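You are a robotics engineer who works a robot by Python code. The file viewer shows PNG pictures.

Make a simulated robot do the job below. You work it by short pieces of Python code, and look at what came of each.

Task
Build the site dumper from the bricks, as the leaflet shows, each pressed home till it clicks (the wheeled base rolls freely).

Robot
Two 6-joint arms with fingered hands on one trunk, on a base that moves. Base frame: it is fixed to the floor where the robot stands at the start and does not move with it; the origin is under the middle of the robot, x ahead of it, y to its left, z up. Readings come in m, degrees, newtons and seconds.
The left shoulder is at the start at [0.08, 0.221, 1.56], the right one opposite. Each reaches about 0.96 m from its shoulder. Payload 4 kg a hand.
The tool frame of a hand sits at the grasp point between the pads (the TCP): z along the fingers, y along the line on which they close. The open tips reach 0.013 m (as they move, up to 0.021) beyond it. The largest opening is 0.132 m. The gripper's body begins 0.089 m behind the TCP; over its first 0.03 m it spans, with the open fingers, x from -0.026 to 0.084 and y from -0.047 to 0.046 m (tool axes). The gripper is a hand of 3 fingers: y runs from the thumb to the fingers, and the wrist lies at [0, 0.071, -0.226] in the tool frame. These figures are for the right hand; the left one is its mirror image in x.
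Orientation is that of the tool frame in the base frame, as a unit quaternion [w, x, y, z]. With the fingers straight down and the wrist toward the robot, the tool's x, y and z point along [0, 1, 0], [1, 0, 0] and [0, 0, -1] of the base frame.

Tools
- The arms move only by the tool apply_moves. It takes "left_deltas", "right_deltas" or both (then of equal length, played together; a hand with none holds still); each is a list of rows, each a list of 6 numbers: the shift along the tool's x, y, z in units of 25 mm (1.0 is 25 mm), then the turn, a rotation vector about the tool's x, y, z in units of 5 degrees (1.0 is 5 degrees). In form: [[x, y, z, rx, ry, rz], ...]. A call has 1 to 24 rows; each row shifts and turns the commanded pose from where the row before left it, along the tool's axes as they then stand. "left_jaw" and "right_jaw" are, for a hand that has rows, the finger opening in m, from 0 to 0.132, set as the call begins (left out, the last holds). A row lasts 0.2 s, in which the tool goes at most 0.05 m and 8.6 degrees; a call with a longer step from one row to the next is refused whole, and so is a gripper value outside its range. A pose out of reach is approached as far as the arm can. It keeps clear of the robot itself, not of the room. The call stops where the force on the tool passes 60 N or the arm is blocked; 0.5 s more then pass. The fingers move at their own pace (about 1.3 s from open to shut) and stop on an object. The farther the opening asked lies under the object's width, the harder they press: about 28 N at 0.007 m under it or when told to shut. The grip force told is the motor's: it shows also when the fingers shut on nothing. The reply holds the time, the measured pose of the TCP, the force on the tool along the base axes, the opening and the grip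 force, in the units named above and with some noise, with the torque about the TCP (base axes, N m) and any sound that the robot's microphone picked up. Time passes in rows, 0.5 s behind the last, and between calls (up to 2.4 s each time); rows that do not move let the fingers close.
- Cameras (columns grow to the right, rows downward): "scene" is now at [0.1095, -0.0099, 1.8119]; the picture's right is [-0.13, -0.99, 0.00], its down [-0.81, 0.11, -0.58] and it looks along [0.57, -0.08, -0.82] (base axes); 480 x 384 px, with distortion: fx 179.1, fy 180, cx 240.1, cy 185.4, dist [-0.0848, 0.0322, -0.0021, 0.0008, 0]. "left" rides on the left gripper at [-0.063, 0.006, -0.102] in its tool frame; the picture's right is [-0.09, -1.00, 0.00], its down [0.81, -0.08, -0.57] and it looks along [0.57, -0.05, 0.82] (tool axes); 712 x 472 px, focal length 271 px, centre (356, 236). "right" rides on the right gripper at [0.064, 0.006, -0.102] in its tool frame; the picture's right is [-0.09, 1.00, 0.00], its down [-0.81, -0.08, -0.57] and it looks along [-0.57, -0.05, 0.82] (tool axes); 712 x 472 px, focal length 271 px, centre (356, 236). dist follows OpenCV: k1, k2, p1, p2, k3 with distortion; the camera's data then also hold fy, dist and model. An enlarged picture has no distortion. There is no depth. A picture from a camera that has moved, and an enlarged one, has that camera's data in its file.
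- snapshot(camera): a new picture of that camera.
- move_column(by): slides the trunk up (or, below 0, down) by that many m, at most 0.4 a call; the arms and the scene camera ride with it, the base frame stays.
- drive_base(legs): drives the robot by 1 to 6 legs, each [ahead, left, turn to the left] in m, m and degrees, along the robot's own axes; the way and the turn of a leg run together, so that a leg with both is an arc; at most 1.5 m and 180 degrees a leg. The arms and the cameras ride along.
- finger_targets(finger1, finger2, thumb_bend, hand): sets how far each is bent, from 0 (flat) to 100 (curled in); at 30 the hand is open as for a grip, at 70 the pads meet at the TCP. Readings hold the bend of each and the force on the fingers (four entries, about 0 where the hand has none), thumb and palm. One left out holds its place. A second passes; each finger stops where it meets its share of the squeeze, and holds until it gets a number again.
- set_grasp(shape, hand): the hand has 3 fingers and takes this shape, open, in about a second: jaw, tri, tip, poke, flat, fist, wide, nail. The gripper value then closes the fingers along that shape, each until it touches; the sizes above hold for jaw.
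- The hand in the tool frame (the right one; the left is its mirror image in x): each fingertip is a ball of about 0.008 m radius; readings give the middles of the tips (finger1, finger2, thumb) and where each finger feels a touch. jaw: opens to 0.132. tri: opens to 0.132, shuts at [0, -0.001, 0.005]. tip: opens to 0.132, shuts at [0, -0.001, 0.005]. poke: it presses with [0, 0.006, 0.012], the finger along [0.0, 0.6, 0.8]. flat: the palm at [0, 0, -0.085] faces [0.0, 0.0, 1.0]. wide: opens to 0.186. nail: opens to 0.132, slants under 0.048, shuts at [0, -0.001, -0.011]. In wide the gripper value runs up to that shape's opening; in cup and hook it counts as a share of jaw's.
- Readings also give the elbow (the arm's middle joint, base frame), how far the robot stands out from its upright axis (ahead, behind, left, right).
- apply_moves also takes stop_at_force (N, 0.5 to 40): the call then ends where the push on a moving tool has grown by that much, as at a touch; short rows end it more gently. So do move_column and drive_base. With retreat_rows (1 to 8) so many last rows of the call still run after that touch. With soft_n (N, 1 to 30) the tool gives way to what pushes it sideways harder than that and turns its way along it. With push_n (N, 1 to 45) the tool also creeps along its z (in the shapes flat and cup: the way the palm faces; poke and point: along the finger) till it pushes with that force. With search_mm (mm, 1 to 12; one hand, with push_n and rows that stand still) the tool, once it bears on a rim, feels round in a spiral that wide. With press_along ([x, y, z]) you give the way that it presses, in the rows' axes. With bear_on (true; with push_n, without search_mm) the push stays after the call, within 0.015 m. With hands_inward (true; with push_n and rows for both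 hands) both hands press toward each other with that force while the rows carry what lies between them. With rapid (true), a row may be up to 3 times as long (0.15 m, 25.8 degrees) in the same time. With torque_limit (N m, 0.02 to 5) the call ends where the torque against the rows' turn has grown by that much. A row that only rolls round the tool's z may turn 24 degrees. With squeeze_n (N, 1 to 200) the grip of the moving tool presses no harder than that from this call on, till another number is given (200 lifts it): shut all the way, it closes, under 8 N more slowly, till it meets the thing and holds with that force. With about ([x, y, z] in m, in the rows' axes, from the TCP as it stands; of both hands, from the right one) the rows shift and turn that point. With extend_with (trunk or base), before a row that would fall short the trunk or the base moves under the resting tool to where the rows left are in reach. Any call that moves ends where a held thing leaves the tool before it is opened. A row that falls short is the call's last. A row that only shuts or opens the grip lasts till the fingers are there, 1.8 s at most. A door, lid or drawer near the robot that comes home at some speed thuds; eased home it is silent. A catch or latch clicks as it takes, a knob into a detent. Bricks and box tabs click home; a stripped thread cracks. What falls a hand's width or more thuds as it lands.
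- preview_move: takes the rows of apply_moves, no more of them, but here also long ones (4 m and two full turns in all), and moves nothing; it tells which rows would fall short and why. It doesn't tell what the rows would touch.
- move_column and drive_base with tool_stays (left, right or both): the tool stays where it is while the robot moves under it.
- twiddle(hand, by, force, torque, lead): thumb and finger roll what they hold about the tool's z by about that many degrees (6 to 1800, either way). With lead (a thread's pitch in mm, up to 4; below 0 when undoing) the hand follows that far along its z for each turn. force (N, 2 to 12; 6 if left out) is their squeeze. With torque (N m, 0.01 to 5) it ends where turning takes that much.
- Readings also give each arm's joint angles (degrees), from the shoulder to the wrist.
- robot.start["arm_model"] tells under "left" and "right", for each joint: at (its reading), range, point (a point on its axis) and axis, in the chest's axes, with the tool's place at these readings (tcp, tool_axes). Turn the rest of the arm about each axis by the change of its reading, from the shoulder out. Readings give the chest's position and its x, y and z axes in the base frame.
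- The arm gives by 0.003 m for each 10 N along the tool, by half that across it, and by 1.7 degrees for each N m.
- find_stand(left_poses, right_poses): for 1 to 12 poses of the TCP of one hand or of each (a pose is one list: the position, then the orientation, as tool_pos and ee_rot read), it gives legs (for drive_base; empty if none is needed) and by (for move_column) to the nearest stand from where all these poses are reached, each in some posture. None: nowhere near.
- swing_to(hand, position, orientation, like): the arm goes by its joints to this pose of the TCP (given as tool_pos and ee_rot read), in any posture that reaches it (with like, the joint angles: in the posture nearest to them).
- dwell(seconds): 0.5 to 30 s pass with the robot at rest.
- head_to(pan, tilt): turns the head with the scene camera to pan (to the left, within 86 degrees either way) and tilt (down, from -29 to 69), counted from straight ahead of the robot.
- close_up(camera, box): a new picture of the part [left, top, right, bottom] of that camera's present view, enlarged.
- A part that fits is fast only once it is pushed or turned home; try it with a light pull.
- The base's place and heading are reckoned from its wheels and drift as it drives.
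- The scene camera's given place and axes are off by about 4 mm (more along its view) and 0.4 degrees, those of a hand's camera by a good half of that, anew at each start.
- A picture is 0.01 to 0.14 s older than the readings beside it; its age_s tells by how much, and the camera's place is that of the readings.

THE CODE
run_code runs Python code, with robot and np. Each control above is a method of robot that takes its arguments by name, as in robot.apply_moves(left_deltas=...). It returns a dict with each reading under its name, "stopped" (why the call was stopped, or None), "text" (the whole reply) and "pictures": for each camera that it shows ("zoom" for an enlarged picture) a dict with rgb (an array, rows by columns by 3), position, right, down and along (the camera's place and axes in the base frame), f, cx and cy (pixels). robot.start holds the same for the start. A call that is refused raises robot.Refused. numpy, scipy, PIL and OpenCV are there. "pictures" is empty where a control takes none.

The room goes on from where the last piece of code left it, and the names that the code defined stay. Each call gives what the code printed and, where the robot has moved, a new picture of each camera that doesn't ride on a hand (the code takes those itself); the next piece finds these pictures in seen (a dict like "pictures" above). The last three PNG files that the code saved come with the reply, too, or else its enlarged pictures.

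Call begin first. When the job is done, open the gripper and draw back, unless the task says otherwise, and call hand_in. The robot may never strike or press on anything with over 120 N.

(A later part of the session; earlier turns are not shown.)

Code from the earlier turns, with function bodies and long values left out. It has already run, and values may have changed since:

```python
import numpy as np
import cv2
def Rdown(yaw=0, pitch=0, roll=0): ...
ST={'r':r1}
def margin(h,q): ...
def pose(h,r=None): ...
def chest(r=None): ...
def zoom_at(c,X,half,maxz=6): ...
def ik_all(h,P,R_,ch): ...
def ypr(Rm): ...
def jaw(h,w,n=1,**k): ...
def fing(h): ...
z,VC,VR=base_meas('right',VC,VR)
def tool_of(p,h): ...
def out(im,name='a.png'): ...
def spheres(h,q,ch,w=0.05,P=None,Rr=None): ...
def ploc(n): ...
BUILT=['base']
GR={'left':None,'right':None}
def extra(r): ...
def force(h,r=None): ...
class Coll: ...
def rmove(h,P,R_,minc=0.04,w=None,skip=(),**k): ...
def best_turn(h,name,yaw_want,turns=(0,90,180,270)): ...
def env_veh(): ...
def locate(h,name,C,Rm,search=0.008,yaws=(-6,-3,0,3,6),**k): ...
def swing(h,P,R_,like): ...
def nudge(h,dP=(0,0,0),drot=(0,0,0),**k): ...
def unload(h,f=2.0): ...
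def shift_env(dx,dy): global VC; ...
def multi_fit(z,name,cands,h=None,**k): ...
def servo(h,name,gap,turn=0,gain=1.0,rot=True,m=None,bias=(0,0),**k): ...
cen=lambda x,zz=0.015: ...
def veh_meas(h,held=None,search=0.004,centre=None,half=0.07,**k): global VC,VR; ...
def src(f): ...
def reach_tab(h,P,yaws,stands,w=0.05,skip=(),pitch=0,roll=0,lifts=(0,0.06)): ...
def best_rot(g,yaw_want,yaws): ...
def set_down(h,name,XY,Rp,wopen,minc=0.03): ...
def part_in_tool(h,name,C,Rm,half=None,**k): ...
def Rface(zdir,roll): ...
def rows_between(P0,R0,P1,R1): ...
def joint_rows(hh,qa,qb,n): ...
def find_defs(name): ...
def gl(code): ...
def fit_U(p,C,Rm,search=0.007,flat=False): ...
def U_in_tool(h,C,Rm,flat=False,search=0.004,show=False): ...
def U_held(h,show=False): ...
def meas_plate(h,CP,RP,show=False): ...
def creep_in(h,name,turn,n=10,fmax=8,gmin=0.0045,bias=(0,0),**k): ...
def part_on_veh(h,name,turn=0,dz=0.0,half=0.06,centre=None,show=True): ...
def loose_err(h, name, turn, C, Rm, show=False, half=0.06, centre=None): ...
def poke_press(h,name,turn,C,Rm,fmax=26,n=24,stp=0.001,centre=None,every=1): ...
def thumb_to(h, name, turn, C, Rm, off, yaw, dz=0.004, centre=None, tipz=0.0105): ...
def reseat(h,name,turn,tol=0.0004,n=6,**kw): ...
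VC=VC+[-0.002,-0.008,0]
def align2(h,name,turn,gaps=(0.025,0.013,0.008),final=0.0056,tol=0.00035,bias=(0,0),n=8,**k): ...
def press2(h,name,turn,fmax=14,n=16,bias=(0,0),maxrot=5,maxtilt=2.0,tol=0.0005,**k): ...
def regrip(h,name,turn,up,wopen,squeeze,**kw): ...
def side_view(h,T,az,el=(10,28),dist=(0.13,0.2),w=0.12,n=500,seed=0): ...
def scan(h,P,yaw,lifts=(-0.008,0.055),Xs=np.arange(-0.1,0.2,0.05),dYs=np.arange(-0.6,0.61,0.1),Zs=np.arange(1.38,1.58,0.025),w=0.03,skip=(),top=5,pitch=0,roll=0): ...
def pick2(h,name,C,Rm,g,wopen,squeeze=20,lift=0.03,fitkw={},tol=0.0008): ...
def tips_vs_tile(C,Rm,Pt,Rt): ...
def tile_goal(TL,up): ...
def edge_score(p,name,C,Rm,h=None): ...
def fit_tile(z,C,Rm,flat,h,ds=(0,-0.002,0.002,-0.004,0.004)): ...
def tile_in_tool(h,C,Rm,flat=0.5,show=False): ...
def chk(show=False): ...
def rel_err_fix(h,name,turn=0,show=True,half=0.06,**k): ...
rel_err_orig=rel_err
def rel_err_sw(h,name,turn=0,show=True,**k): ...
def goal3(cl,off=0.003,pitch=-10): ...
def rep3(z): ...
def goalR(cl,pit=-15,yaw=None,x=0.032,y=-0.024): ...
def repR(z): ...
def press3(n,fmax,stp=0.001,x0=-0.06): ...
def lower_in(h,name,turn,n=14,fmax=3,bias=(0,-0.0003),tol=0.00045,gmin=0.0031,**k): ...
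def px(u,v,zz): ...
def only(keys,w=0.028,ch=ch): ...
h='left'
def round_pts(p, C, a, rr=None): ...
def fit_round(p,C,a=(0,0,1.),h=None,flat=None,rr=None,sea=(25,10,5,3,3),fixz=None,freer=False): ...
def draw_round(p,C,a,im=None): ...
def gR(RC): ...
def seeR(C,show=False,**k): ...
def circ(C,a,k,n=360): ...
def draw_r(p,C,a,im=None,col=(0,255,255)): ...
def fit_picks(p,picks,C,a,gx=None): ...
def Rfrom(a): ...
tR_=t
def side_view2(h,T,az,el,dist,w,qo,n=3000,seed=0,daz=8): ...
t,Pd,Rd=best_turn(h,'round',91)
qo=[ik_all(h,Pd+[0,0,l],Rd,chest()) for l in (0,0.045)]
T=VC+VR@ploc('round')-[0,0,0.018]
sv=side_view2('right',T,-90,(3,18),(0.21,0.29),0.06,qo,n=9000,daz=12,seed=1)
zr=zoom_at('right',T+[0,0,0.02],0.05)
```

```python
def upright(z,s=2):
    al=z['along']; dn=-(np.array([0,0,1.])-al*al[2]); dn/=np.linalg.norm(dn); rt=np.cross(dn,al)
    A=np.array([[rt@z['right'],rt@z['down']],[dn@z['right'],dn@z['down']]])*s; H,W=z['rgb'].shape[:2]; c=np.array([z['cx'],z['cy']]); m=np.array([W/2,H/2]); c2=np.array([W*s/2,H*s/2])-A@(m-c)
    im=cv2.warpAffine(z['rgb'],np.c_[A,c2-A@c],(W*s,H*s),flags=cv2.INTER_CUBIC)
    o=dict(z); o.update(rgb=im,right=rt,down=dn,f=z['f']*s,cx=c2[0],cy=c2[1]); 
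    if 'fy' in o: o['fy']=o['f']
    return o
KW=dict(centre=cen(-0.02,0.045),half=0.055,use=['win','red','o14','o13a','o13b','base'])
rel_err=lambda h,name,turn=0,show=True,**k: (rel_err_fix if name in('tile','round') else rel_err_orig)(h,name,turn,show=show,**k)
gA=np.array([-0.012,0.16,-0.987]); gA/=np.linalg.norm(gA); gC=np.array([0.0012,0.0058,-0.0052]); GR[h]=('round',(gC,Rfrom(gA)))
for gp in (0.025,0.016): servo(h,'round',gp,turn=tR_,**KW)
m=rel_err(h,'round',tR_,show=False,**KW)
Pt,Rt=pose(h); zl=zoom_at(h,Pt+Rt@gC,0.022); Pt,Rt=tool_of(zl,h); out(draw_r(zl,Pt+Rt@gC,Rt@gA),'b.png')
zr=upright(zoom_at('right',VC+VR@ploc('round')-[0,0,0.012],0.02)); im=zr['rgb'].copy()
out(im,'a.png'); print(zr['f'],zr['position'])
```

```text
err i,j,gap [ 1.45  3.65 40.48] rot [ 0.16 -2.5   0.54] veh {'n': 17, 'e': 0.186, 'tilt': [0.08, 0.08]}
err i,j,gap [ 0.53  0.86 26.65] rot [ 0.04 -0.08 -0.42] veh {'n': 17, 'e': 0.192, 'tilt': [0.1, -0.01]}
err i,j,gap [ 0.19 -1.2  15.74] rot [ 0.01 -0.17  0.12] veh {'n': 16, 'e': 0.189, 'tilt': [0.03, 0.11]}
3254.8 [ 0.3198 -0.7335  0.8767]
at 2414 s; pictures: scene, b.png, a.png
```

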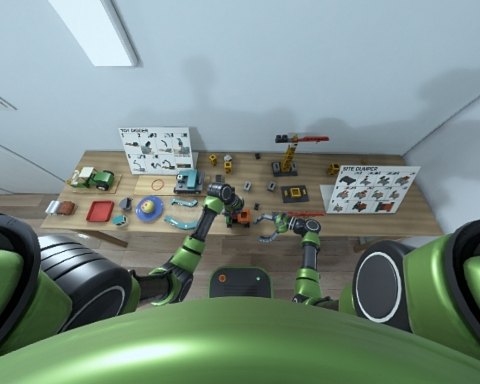

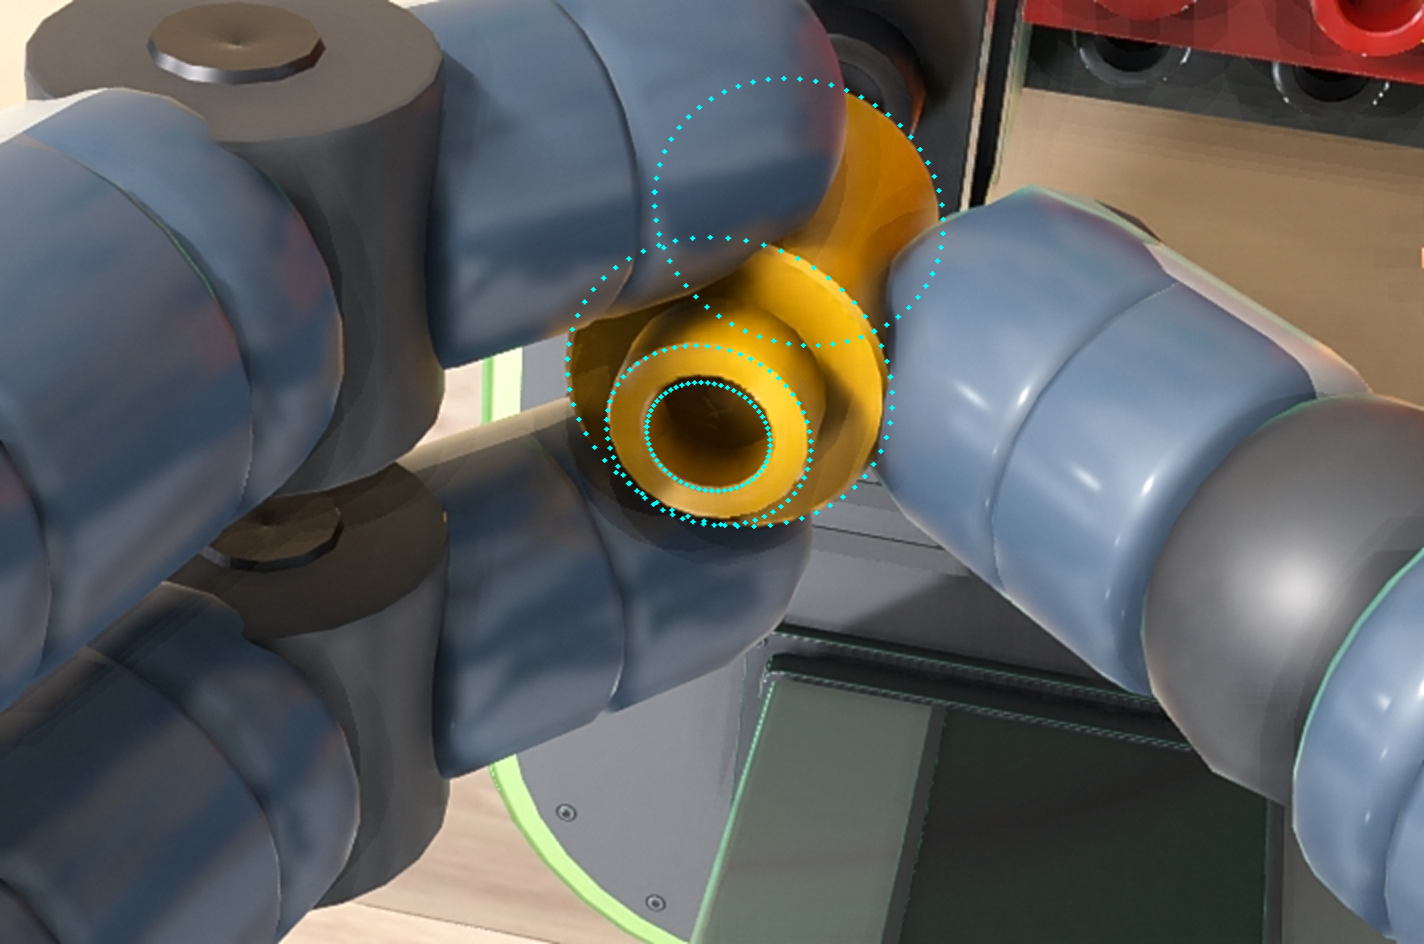

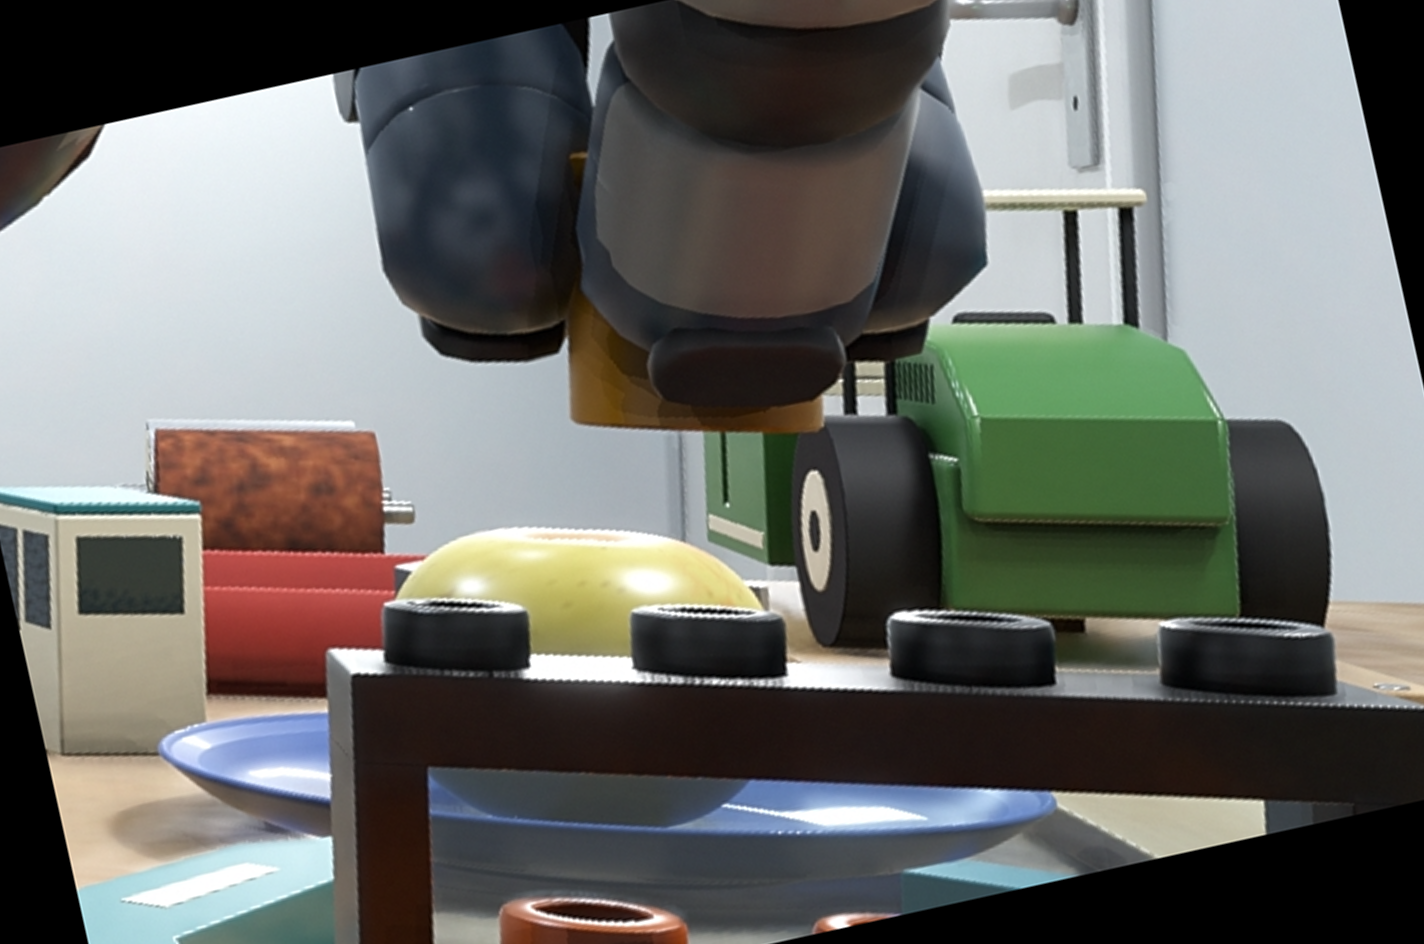

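```python
BI=(0,-0.00055)
m=align2(h,'round',tR_,gaps=(0.011,0.0075),final=0.0062,tol=0.00035,bias=BI,**KW)
def side():
    zr=upright(zoom_at('right',VC+VR@ploc('round')-[0,0,0.016],0.02)); out(zr['rgb'],'c.png'); return zr
Pt,Rt=pose(h); zl=zoom_at(h,Pt+Rt@gC,0.022); Pt,Rt=tool_of(zl,h); out(draw_r(zl,Pt+Rt@gC,Rt@gA),'b.png')
zr=side()
```

```text
err i,j,gap [ 0.19 -1.19 15.75] rot [ 0.01 -0.16  0.12] veh {'n': 16, 'e': 0.19, 'tilt': [0.04, 0.1]}
err i,j,gap [-0.45 -0.08 10.78] rot [-0.03  0.39  0.14] veh {'n': 16, 'e': 0.19, 'tilt': [0.09, 0.01]}
err i,j,gap [-0.13 -0.33  6.92] rot [-0.09 -0.26  0.15] veh {'n': 14, 'e': 0.182, 'tilt': [0.03, 0.19]}
at 2417 s; pictures: scene, a.png, b.png, c.png
```

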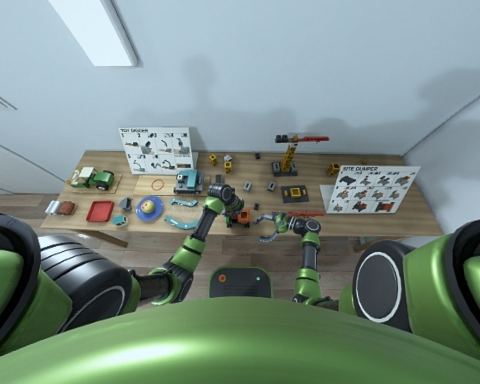

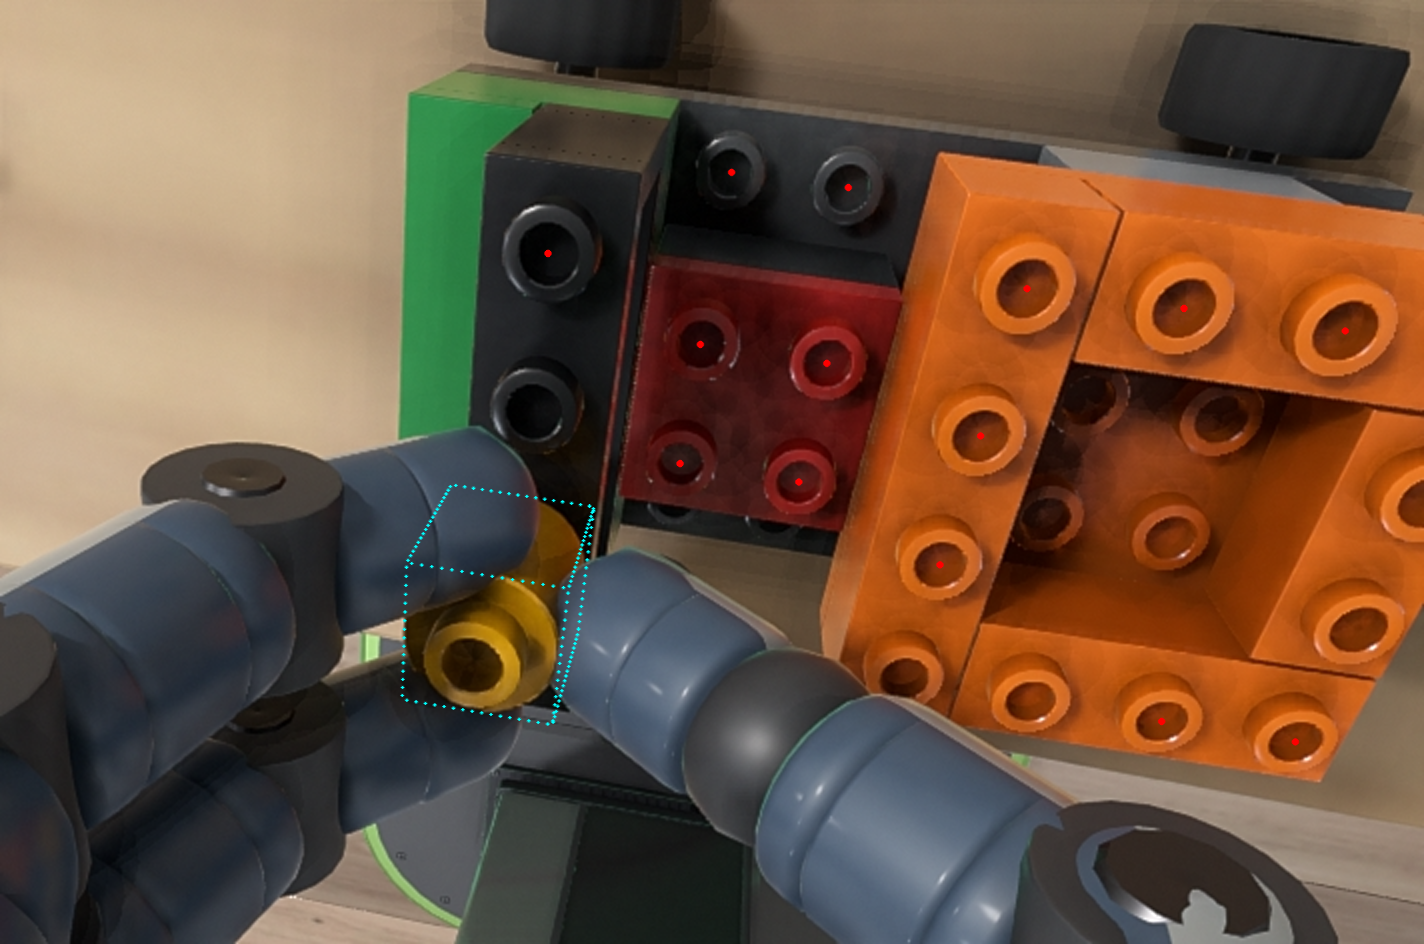

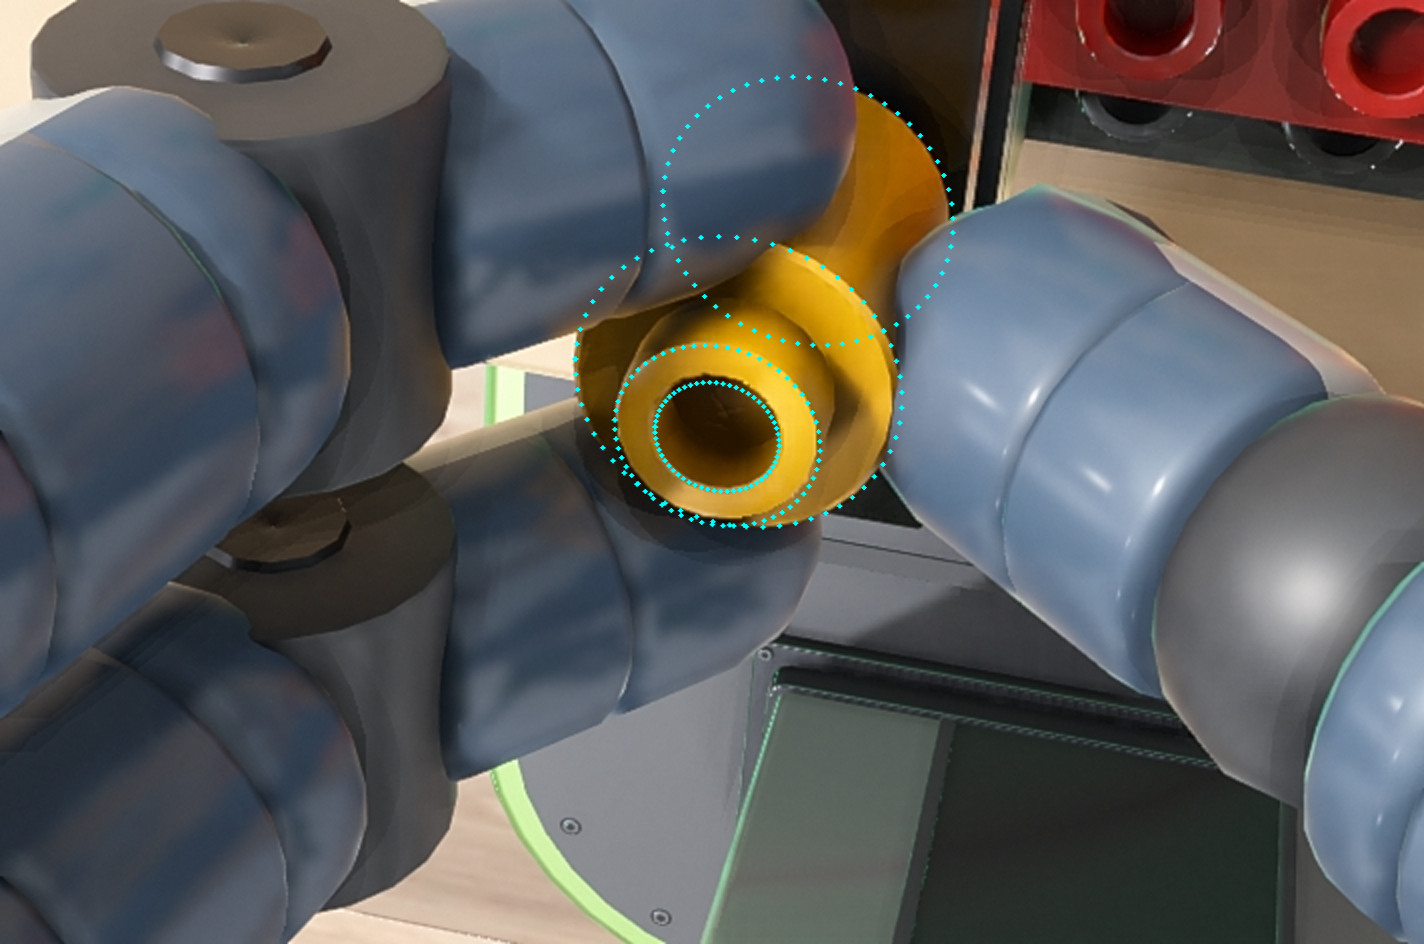

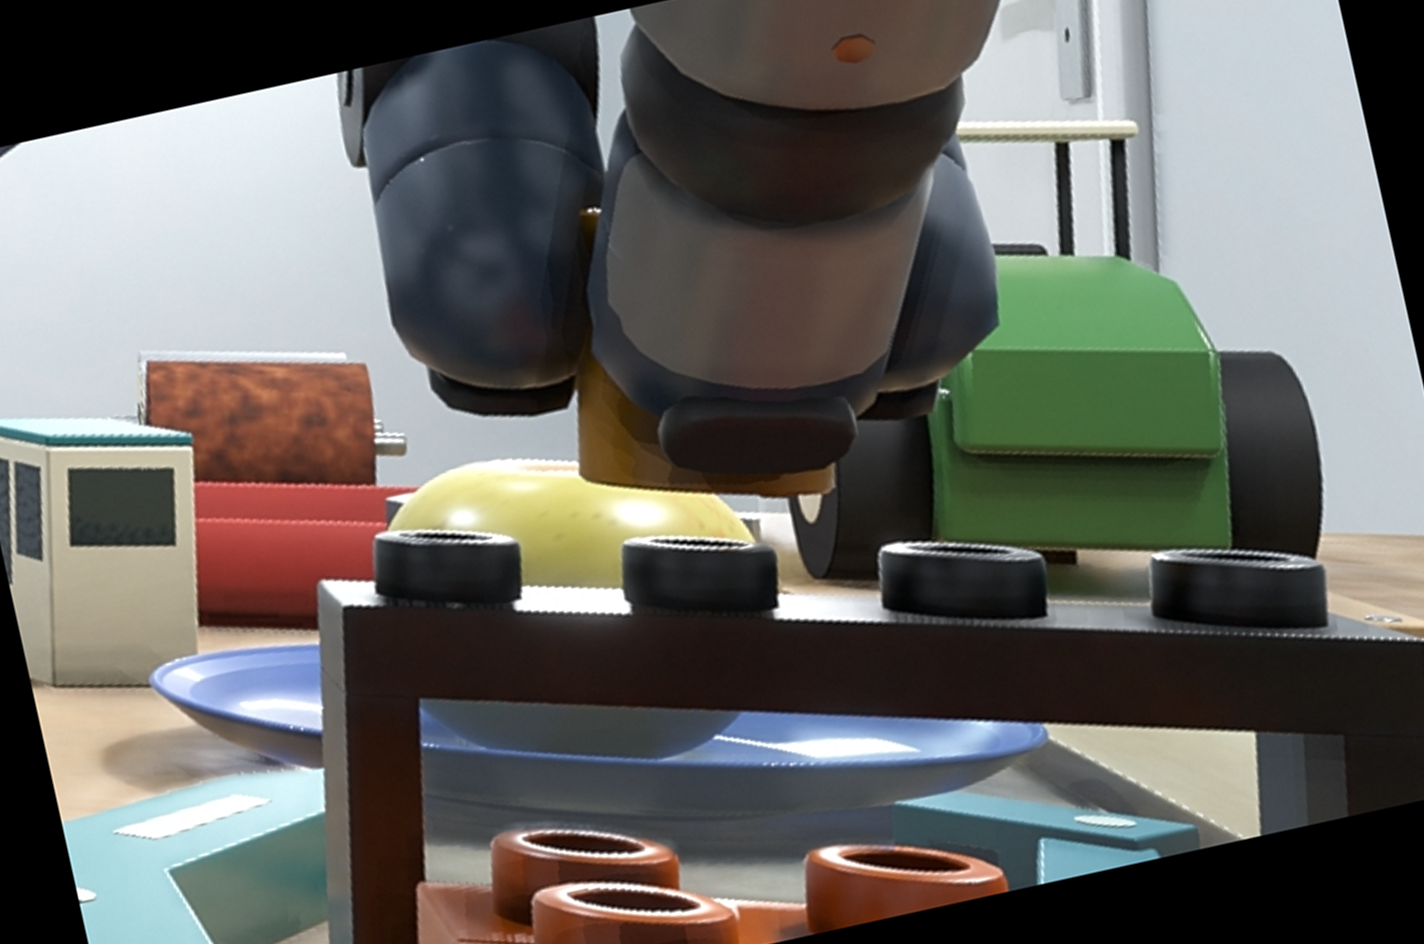

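```python
ok=lower_in(h,'round',tR_,n=14,fmax=5,bias=(0,-0.00075),tol=0.0006,gmin=0.0036,**KW); print(ok); fing(h)
Pt,Rt=pose(h); zl=zoom_at(h,Pt+Rt@gC,0.022); Pt,Rt=tool_of(zl,h); out(draw_r(zl,Pt+Rt@gC,Rt@gA),'b.png')
zr=side()
```

```text
err i,j,gap [-0.13 -0.33  6.9 ] rot [-0.09 -0.27  0.16] veh {'n': 14, 'e': 0.184, 'tilt': [0.03, 0.2]}
0 v [ 0.4  0.7 -1.1]  [10.9, 10.3, 0.0, 0.1, 9.7, 0.1] err i,j,gap [-0.75 -0.38  6.41] rot [-0.09 -0.15  0.11] veh {'n': 15, 'e': 0.184, 'tilt': [0.03, 0.03]}
1 > [-0.9 -0.4 -0.5]  [11.0, 10.4, 0.0, 0.1, 9.8, 0.1] err i,j,gap [-0.35 -0.43  6.04] rot [-0.08 -0.29  0.15] veh {'n': 14, 'e': 0.184, 'tilt': [0.02, 0.18]}
2 v [-0.3  0.3  0.3]  [11.0, 10.3, 0.1, 0.1, 9.8, 0.1] err i,j,gap [-0.06 -0.53  5.54] rot [-0.06 -0.26  0.16] veh {'n': 14, 'e': 0.183, 'tilt': [0.12, 0.22]}
3 v [ 0.9 -0.6 -0.1]  [11.0, 10.3, 0.0, 0.0, 9.9, 0.1] err i,j,gap [ 0.28 -0.69  4.75] rot [-0.07 -0.27  0.16] veh {'n': 14, 'e': 0.183, 'tilt': [-0.02, 0.24]}
4 v [ 0.4 -0.3 -0.7]  [11.0, 10.3, 0.0, 0.0, 9.8, 0.1] err i,j,gap [-0.38 -0.84  4.  ] rot [-0.06 -0.3   0.17] veh {'n': 14, 'e': 0.185, 'tilt': [0.03, 0.27]}
5 v [ 0.1 -0.1  0.9]  [11.2, 10.2, 0.0, 0.1, 9.9, 0.0] err i,j,gap [-0.08 -0.93  2.19] rot [-0.04 -0.32  0.18] veh {'n': 14, 'e': 0.177, 'tilt': [-0.04, 0.17]}
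6 v [0.6 0.  0.6]  [11.3, 10.2, 0.0, 0.0, 10.0, 0.0] err i,j,gap [-0.05 -0.94  1.98] rot [-0.04 -0.27  0.15] veh {'n': 14, 'e': 0.184, 'tilt': [-0.03, 0.15]}
7 v [-1.3  0.5  3.7]  [10.6, 11.1, 0.0, 0.0, 10.2, 0.0] err i,j,gap [-0.07 -0.76  1.41] rot [-0.11 -0.3   0.21] veh {'n': 14, 'e': 0.179, 'tilt': [0.04, 0.33]}
8 v [-3.2  0.   3.4]  [10.4, 11.7, 0.1, 0.0, 10.2, 0.0] err i,j,gap [-0.07 -0.69 -0.05] rot [-0.15 -0.27  0.22] veh {'n': 14, 'e': 0.182, 'tilt': [-0.06, 0.32]}
9 v [-2.3  0.   2.8]  [10.5, 11.6, 0.0, 0.1, 10.4, 0.0] err i,j,gap [-0.06 -0.69 -0.1 ] rot [-0.13 -0.28  0.24] veh {'n': 14, 'e': 0.178, 'tilt': [-0.08, 0.33]}
10 v [-0.9 -1.2  2.8]  [10.9, 11.1, 0.1, 0.0, 10.2, 0.0] err i,j,gap [-0.07 -0.72 -0.35] rot [-0.11 -0.25  0.21] veh {'n': 14, 'e': 0.186, 'tilt': [-0.02, 0.27]}
11 v [-1.8 -0.6  4.4] heard: click [11.4, 10.9, 0.0, 0.0, 10.4, 0.0] err i,j,gap [-0.05 -0.79 -1.42] rot [-0.04 -0.24  0.21] veh {'n': 14, 'e': 0.193, 'tilt': [0.07, 0.19]}
True
   tips [[-0.0126, 0.0089, 0.0053], [0.012, 0.0087, 0.0042], [-0.0006, -0.0094, 0.0033]] ff [11.4, 10.9, 0.0, 0.0, 10.4, 0.0] {'left_touch': [[-0.0073, 0.0079, 0.0067], [0.0068, 0.007, 0.0058], [0.0002, -0.003, 0.0046]]}
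at 2425 s; pictures: scene, a.png, b.png, c.png
```

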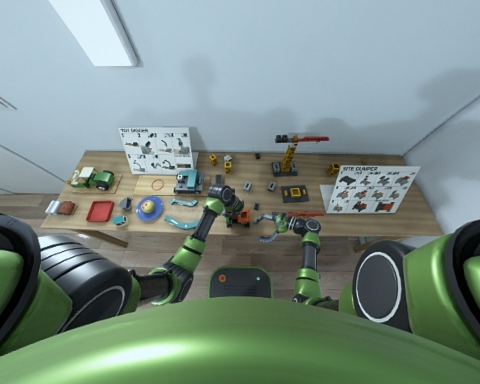

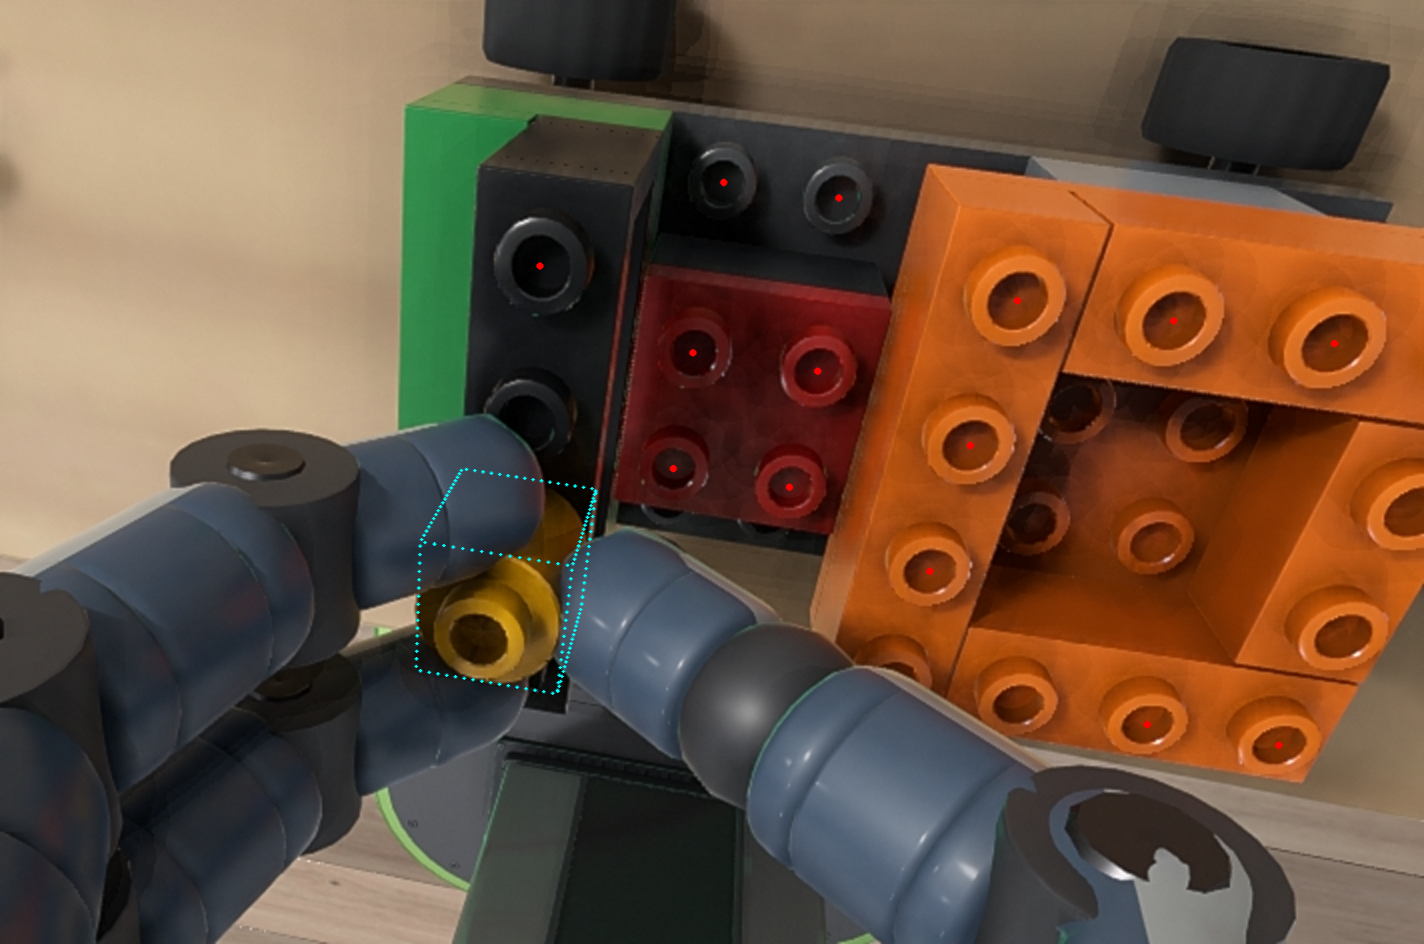

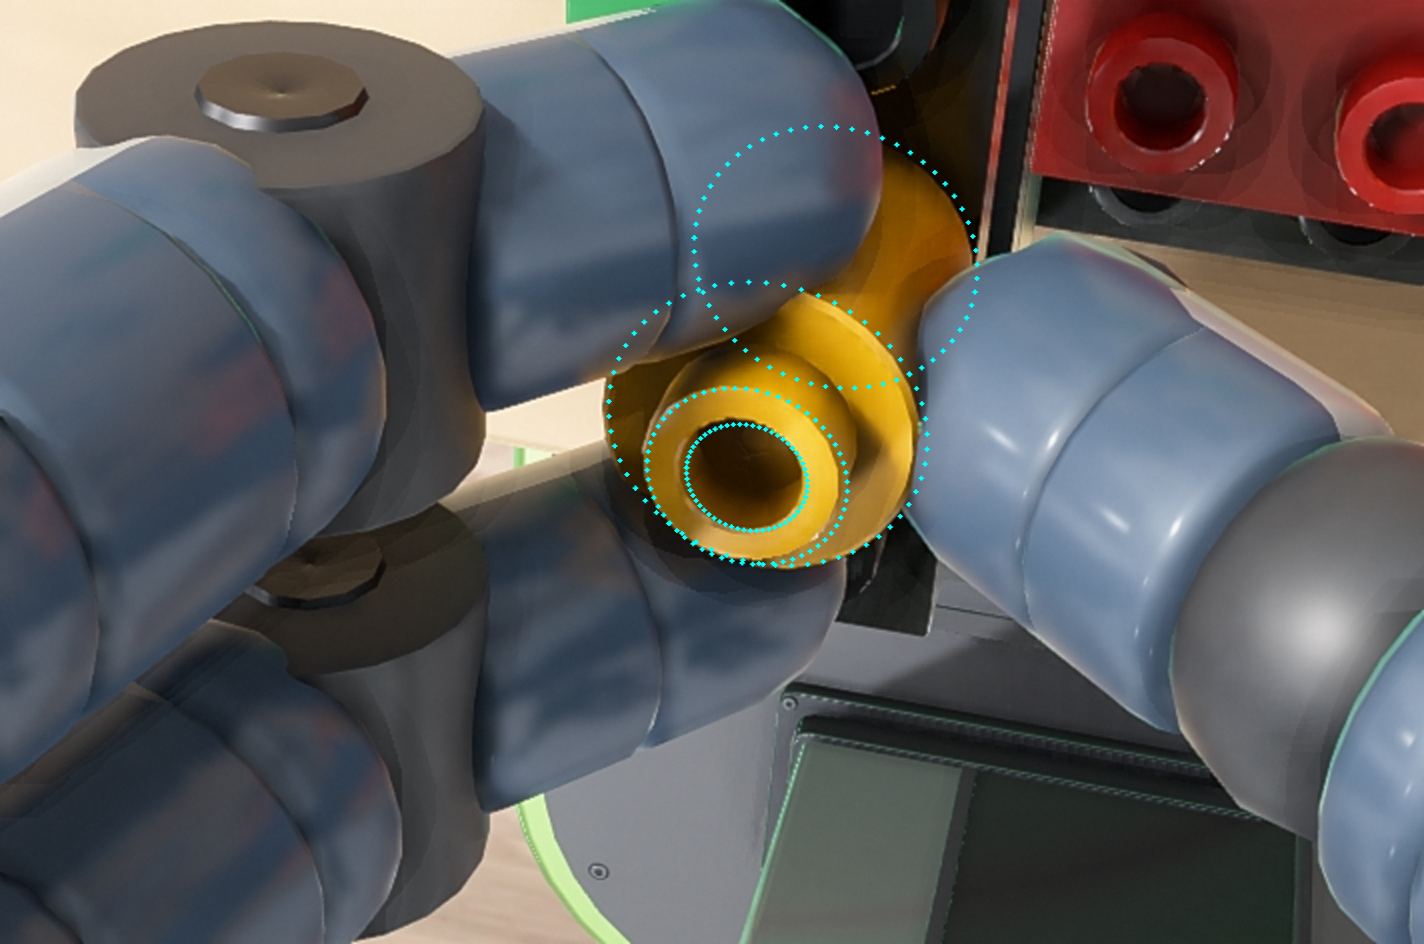

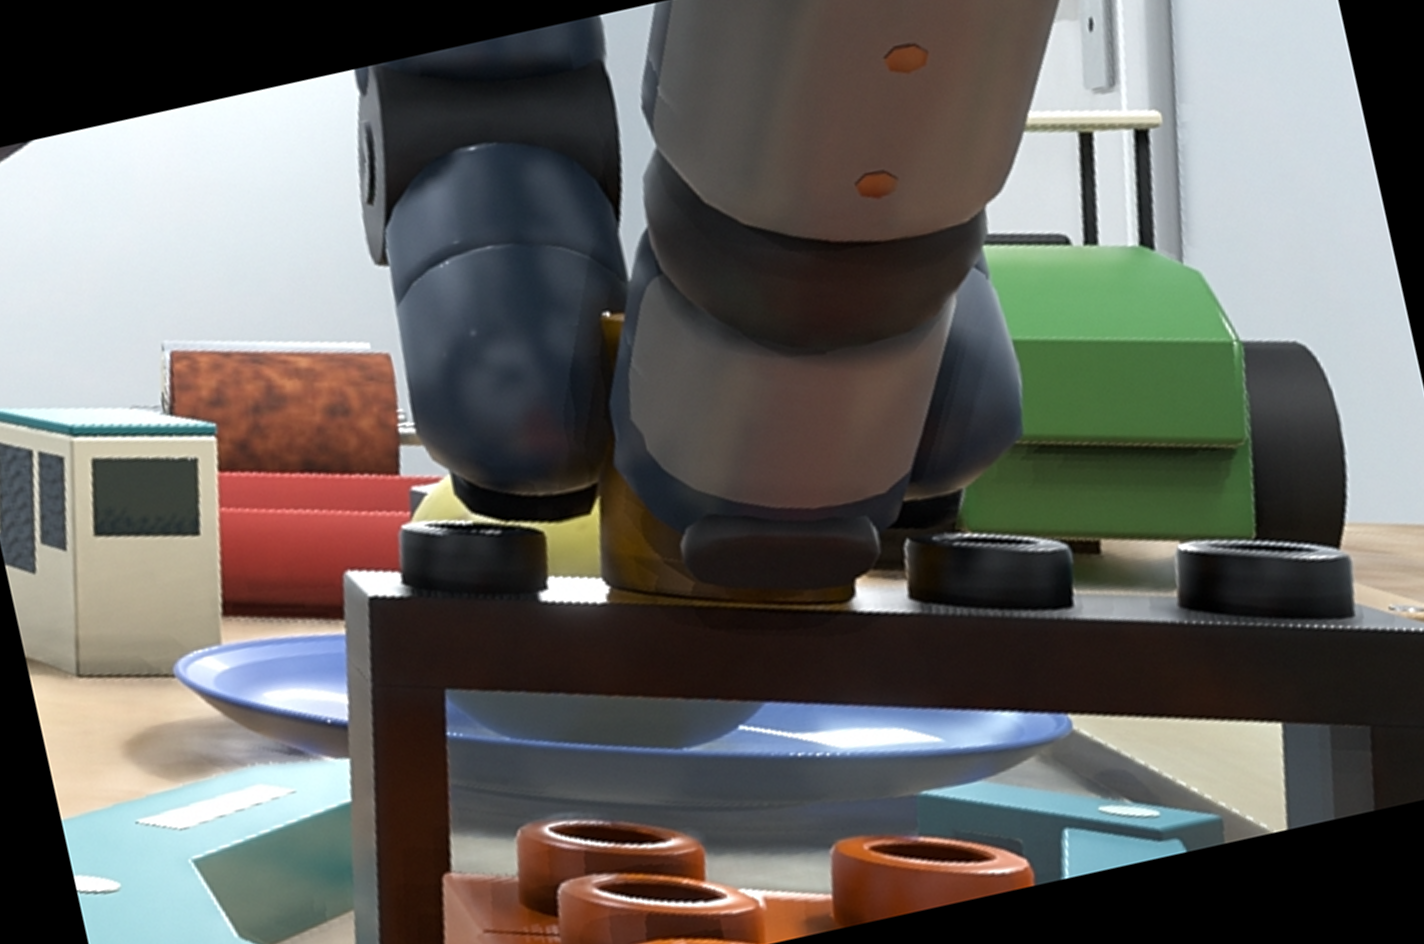

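```python
for w in (0.0095,0.014,0.02,0.03):
    r=jaw(h,w,n=2); print(w,r[h+'_grip_width'],force(h).round(1),r[h+'_finger forces'],extra(r))
GR[h]=None; BUILT.append('round')
zr=side(); out(zr['rgb'],'b.png')
if max(r[h+'_finger forces'])<1:
    r=nudge(h,(0,0,0.022),step=0.004,hold=0,stop_at_force=3); print(r['stopped'],extra(r))
    r=nudge(h,(0,0.01,0.04),step=0.012,hold=3); 
    zr=side()
    z,iv,UV=veh_meas(h,None,centre=cen(-0.01,0.04),half=0.07); print(iv,VC,ypr(VR))
    out(draw_r(z,VC+VR@ploc('round'),VR[:,2]),'a.png')
```

```text
0.0095 0.0091 [ 0.  -0.5  1.1] [5.0, 5.4, 0.1, 0.0, 0.3, 0.0] 
0.014 0.0143 [ 0.6 -0.7 -0.6] [5.1, 5.1, 0.1, 0.1, 0.1, 0.1] 
0.02 0.0197 [-0.3 -0.4 -0.3] [0.0, 0.0, 0.0, 0.1, 0.0, 0.1] heard: pop
0.03 0.0284 [ 0.8  0.8 -0.2] [0.0, 0.1, 0.0, 0.0, 0.0, 0.0] 
None 
{'n': 23, 'e': 0.202, 'tilt': [0.05, 0.34]} [ 0.3761 -0.5178  0.7972] [  0.05   0.34 -89.68]
at 2433 s; pictures: scene, b.png, c.png, a.png
```

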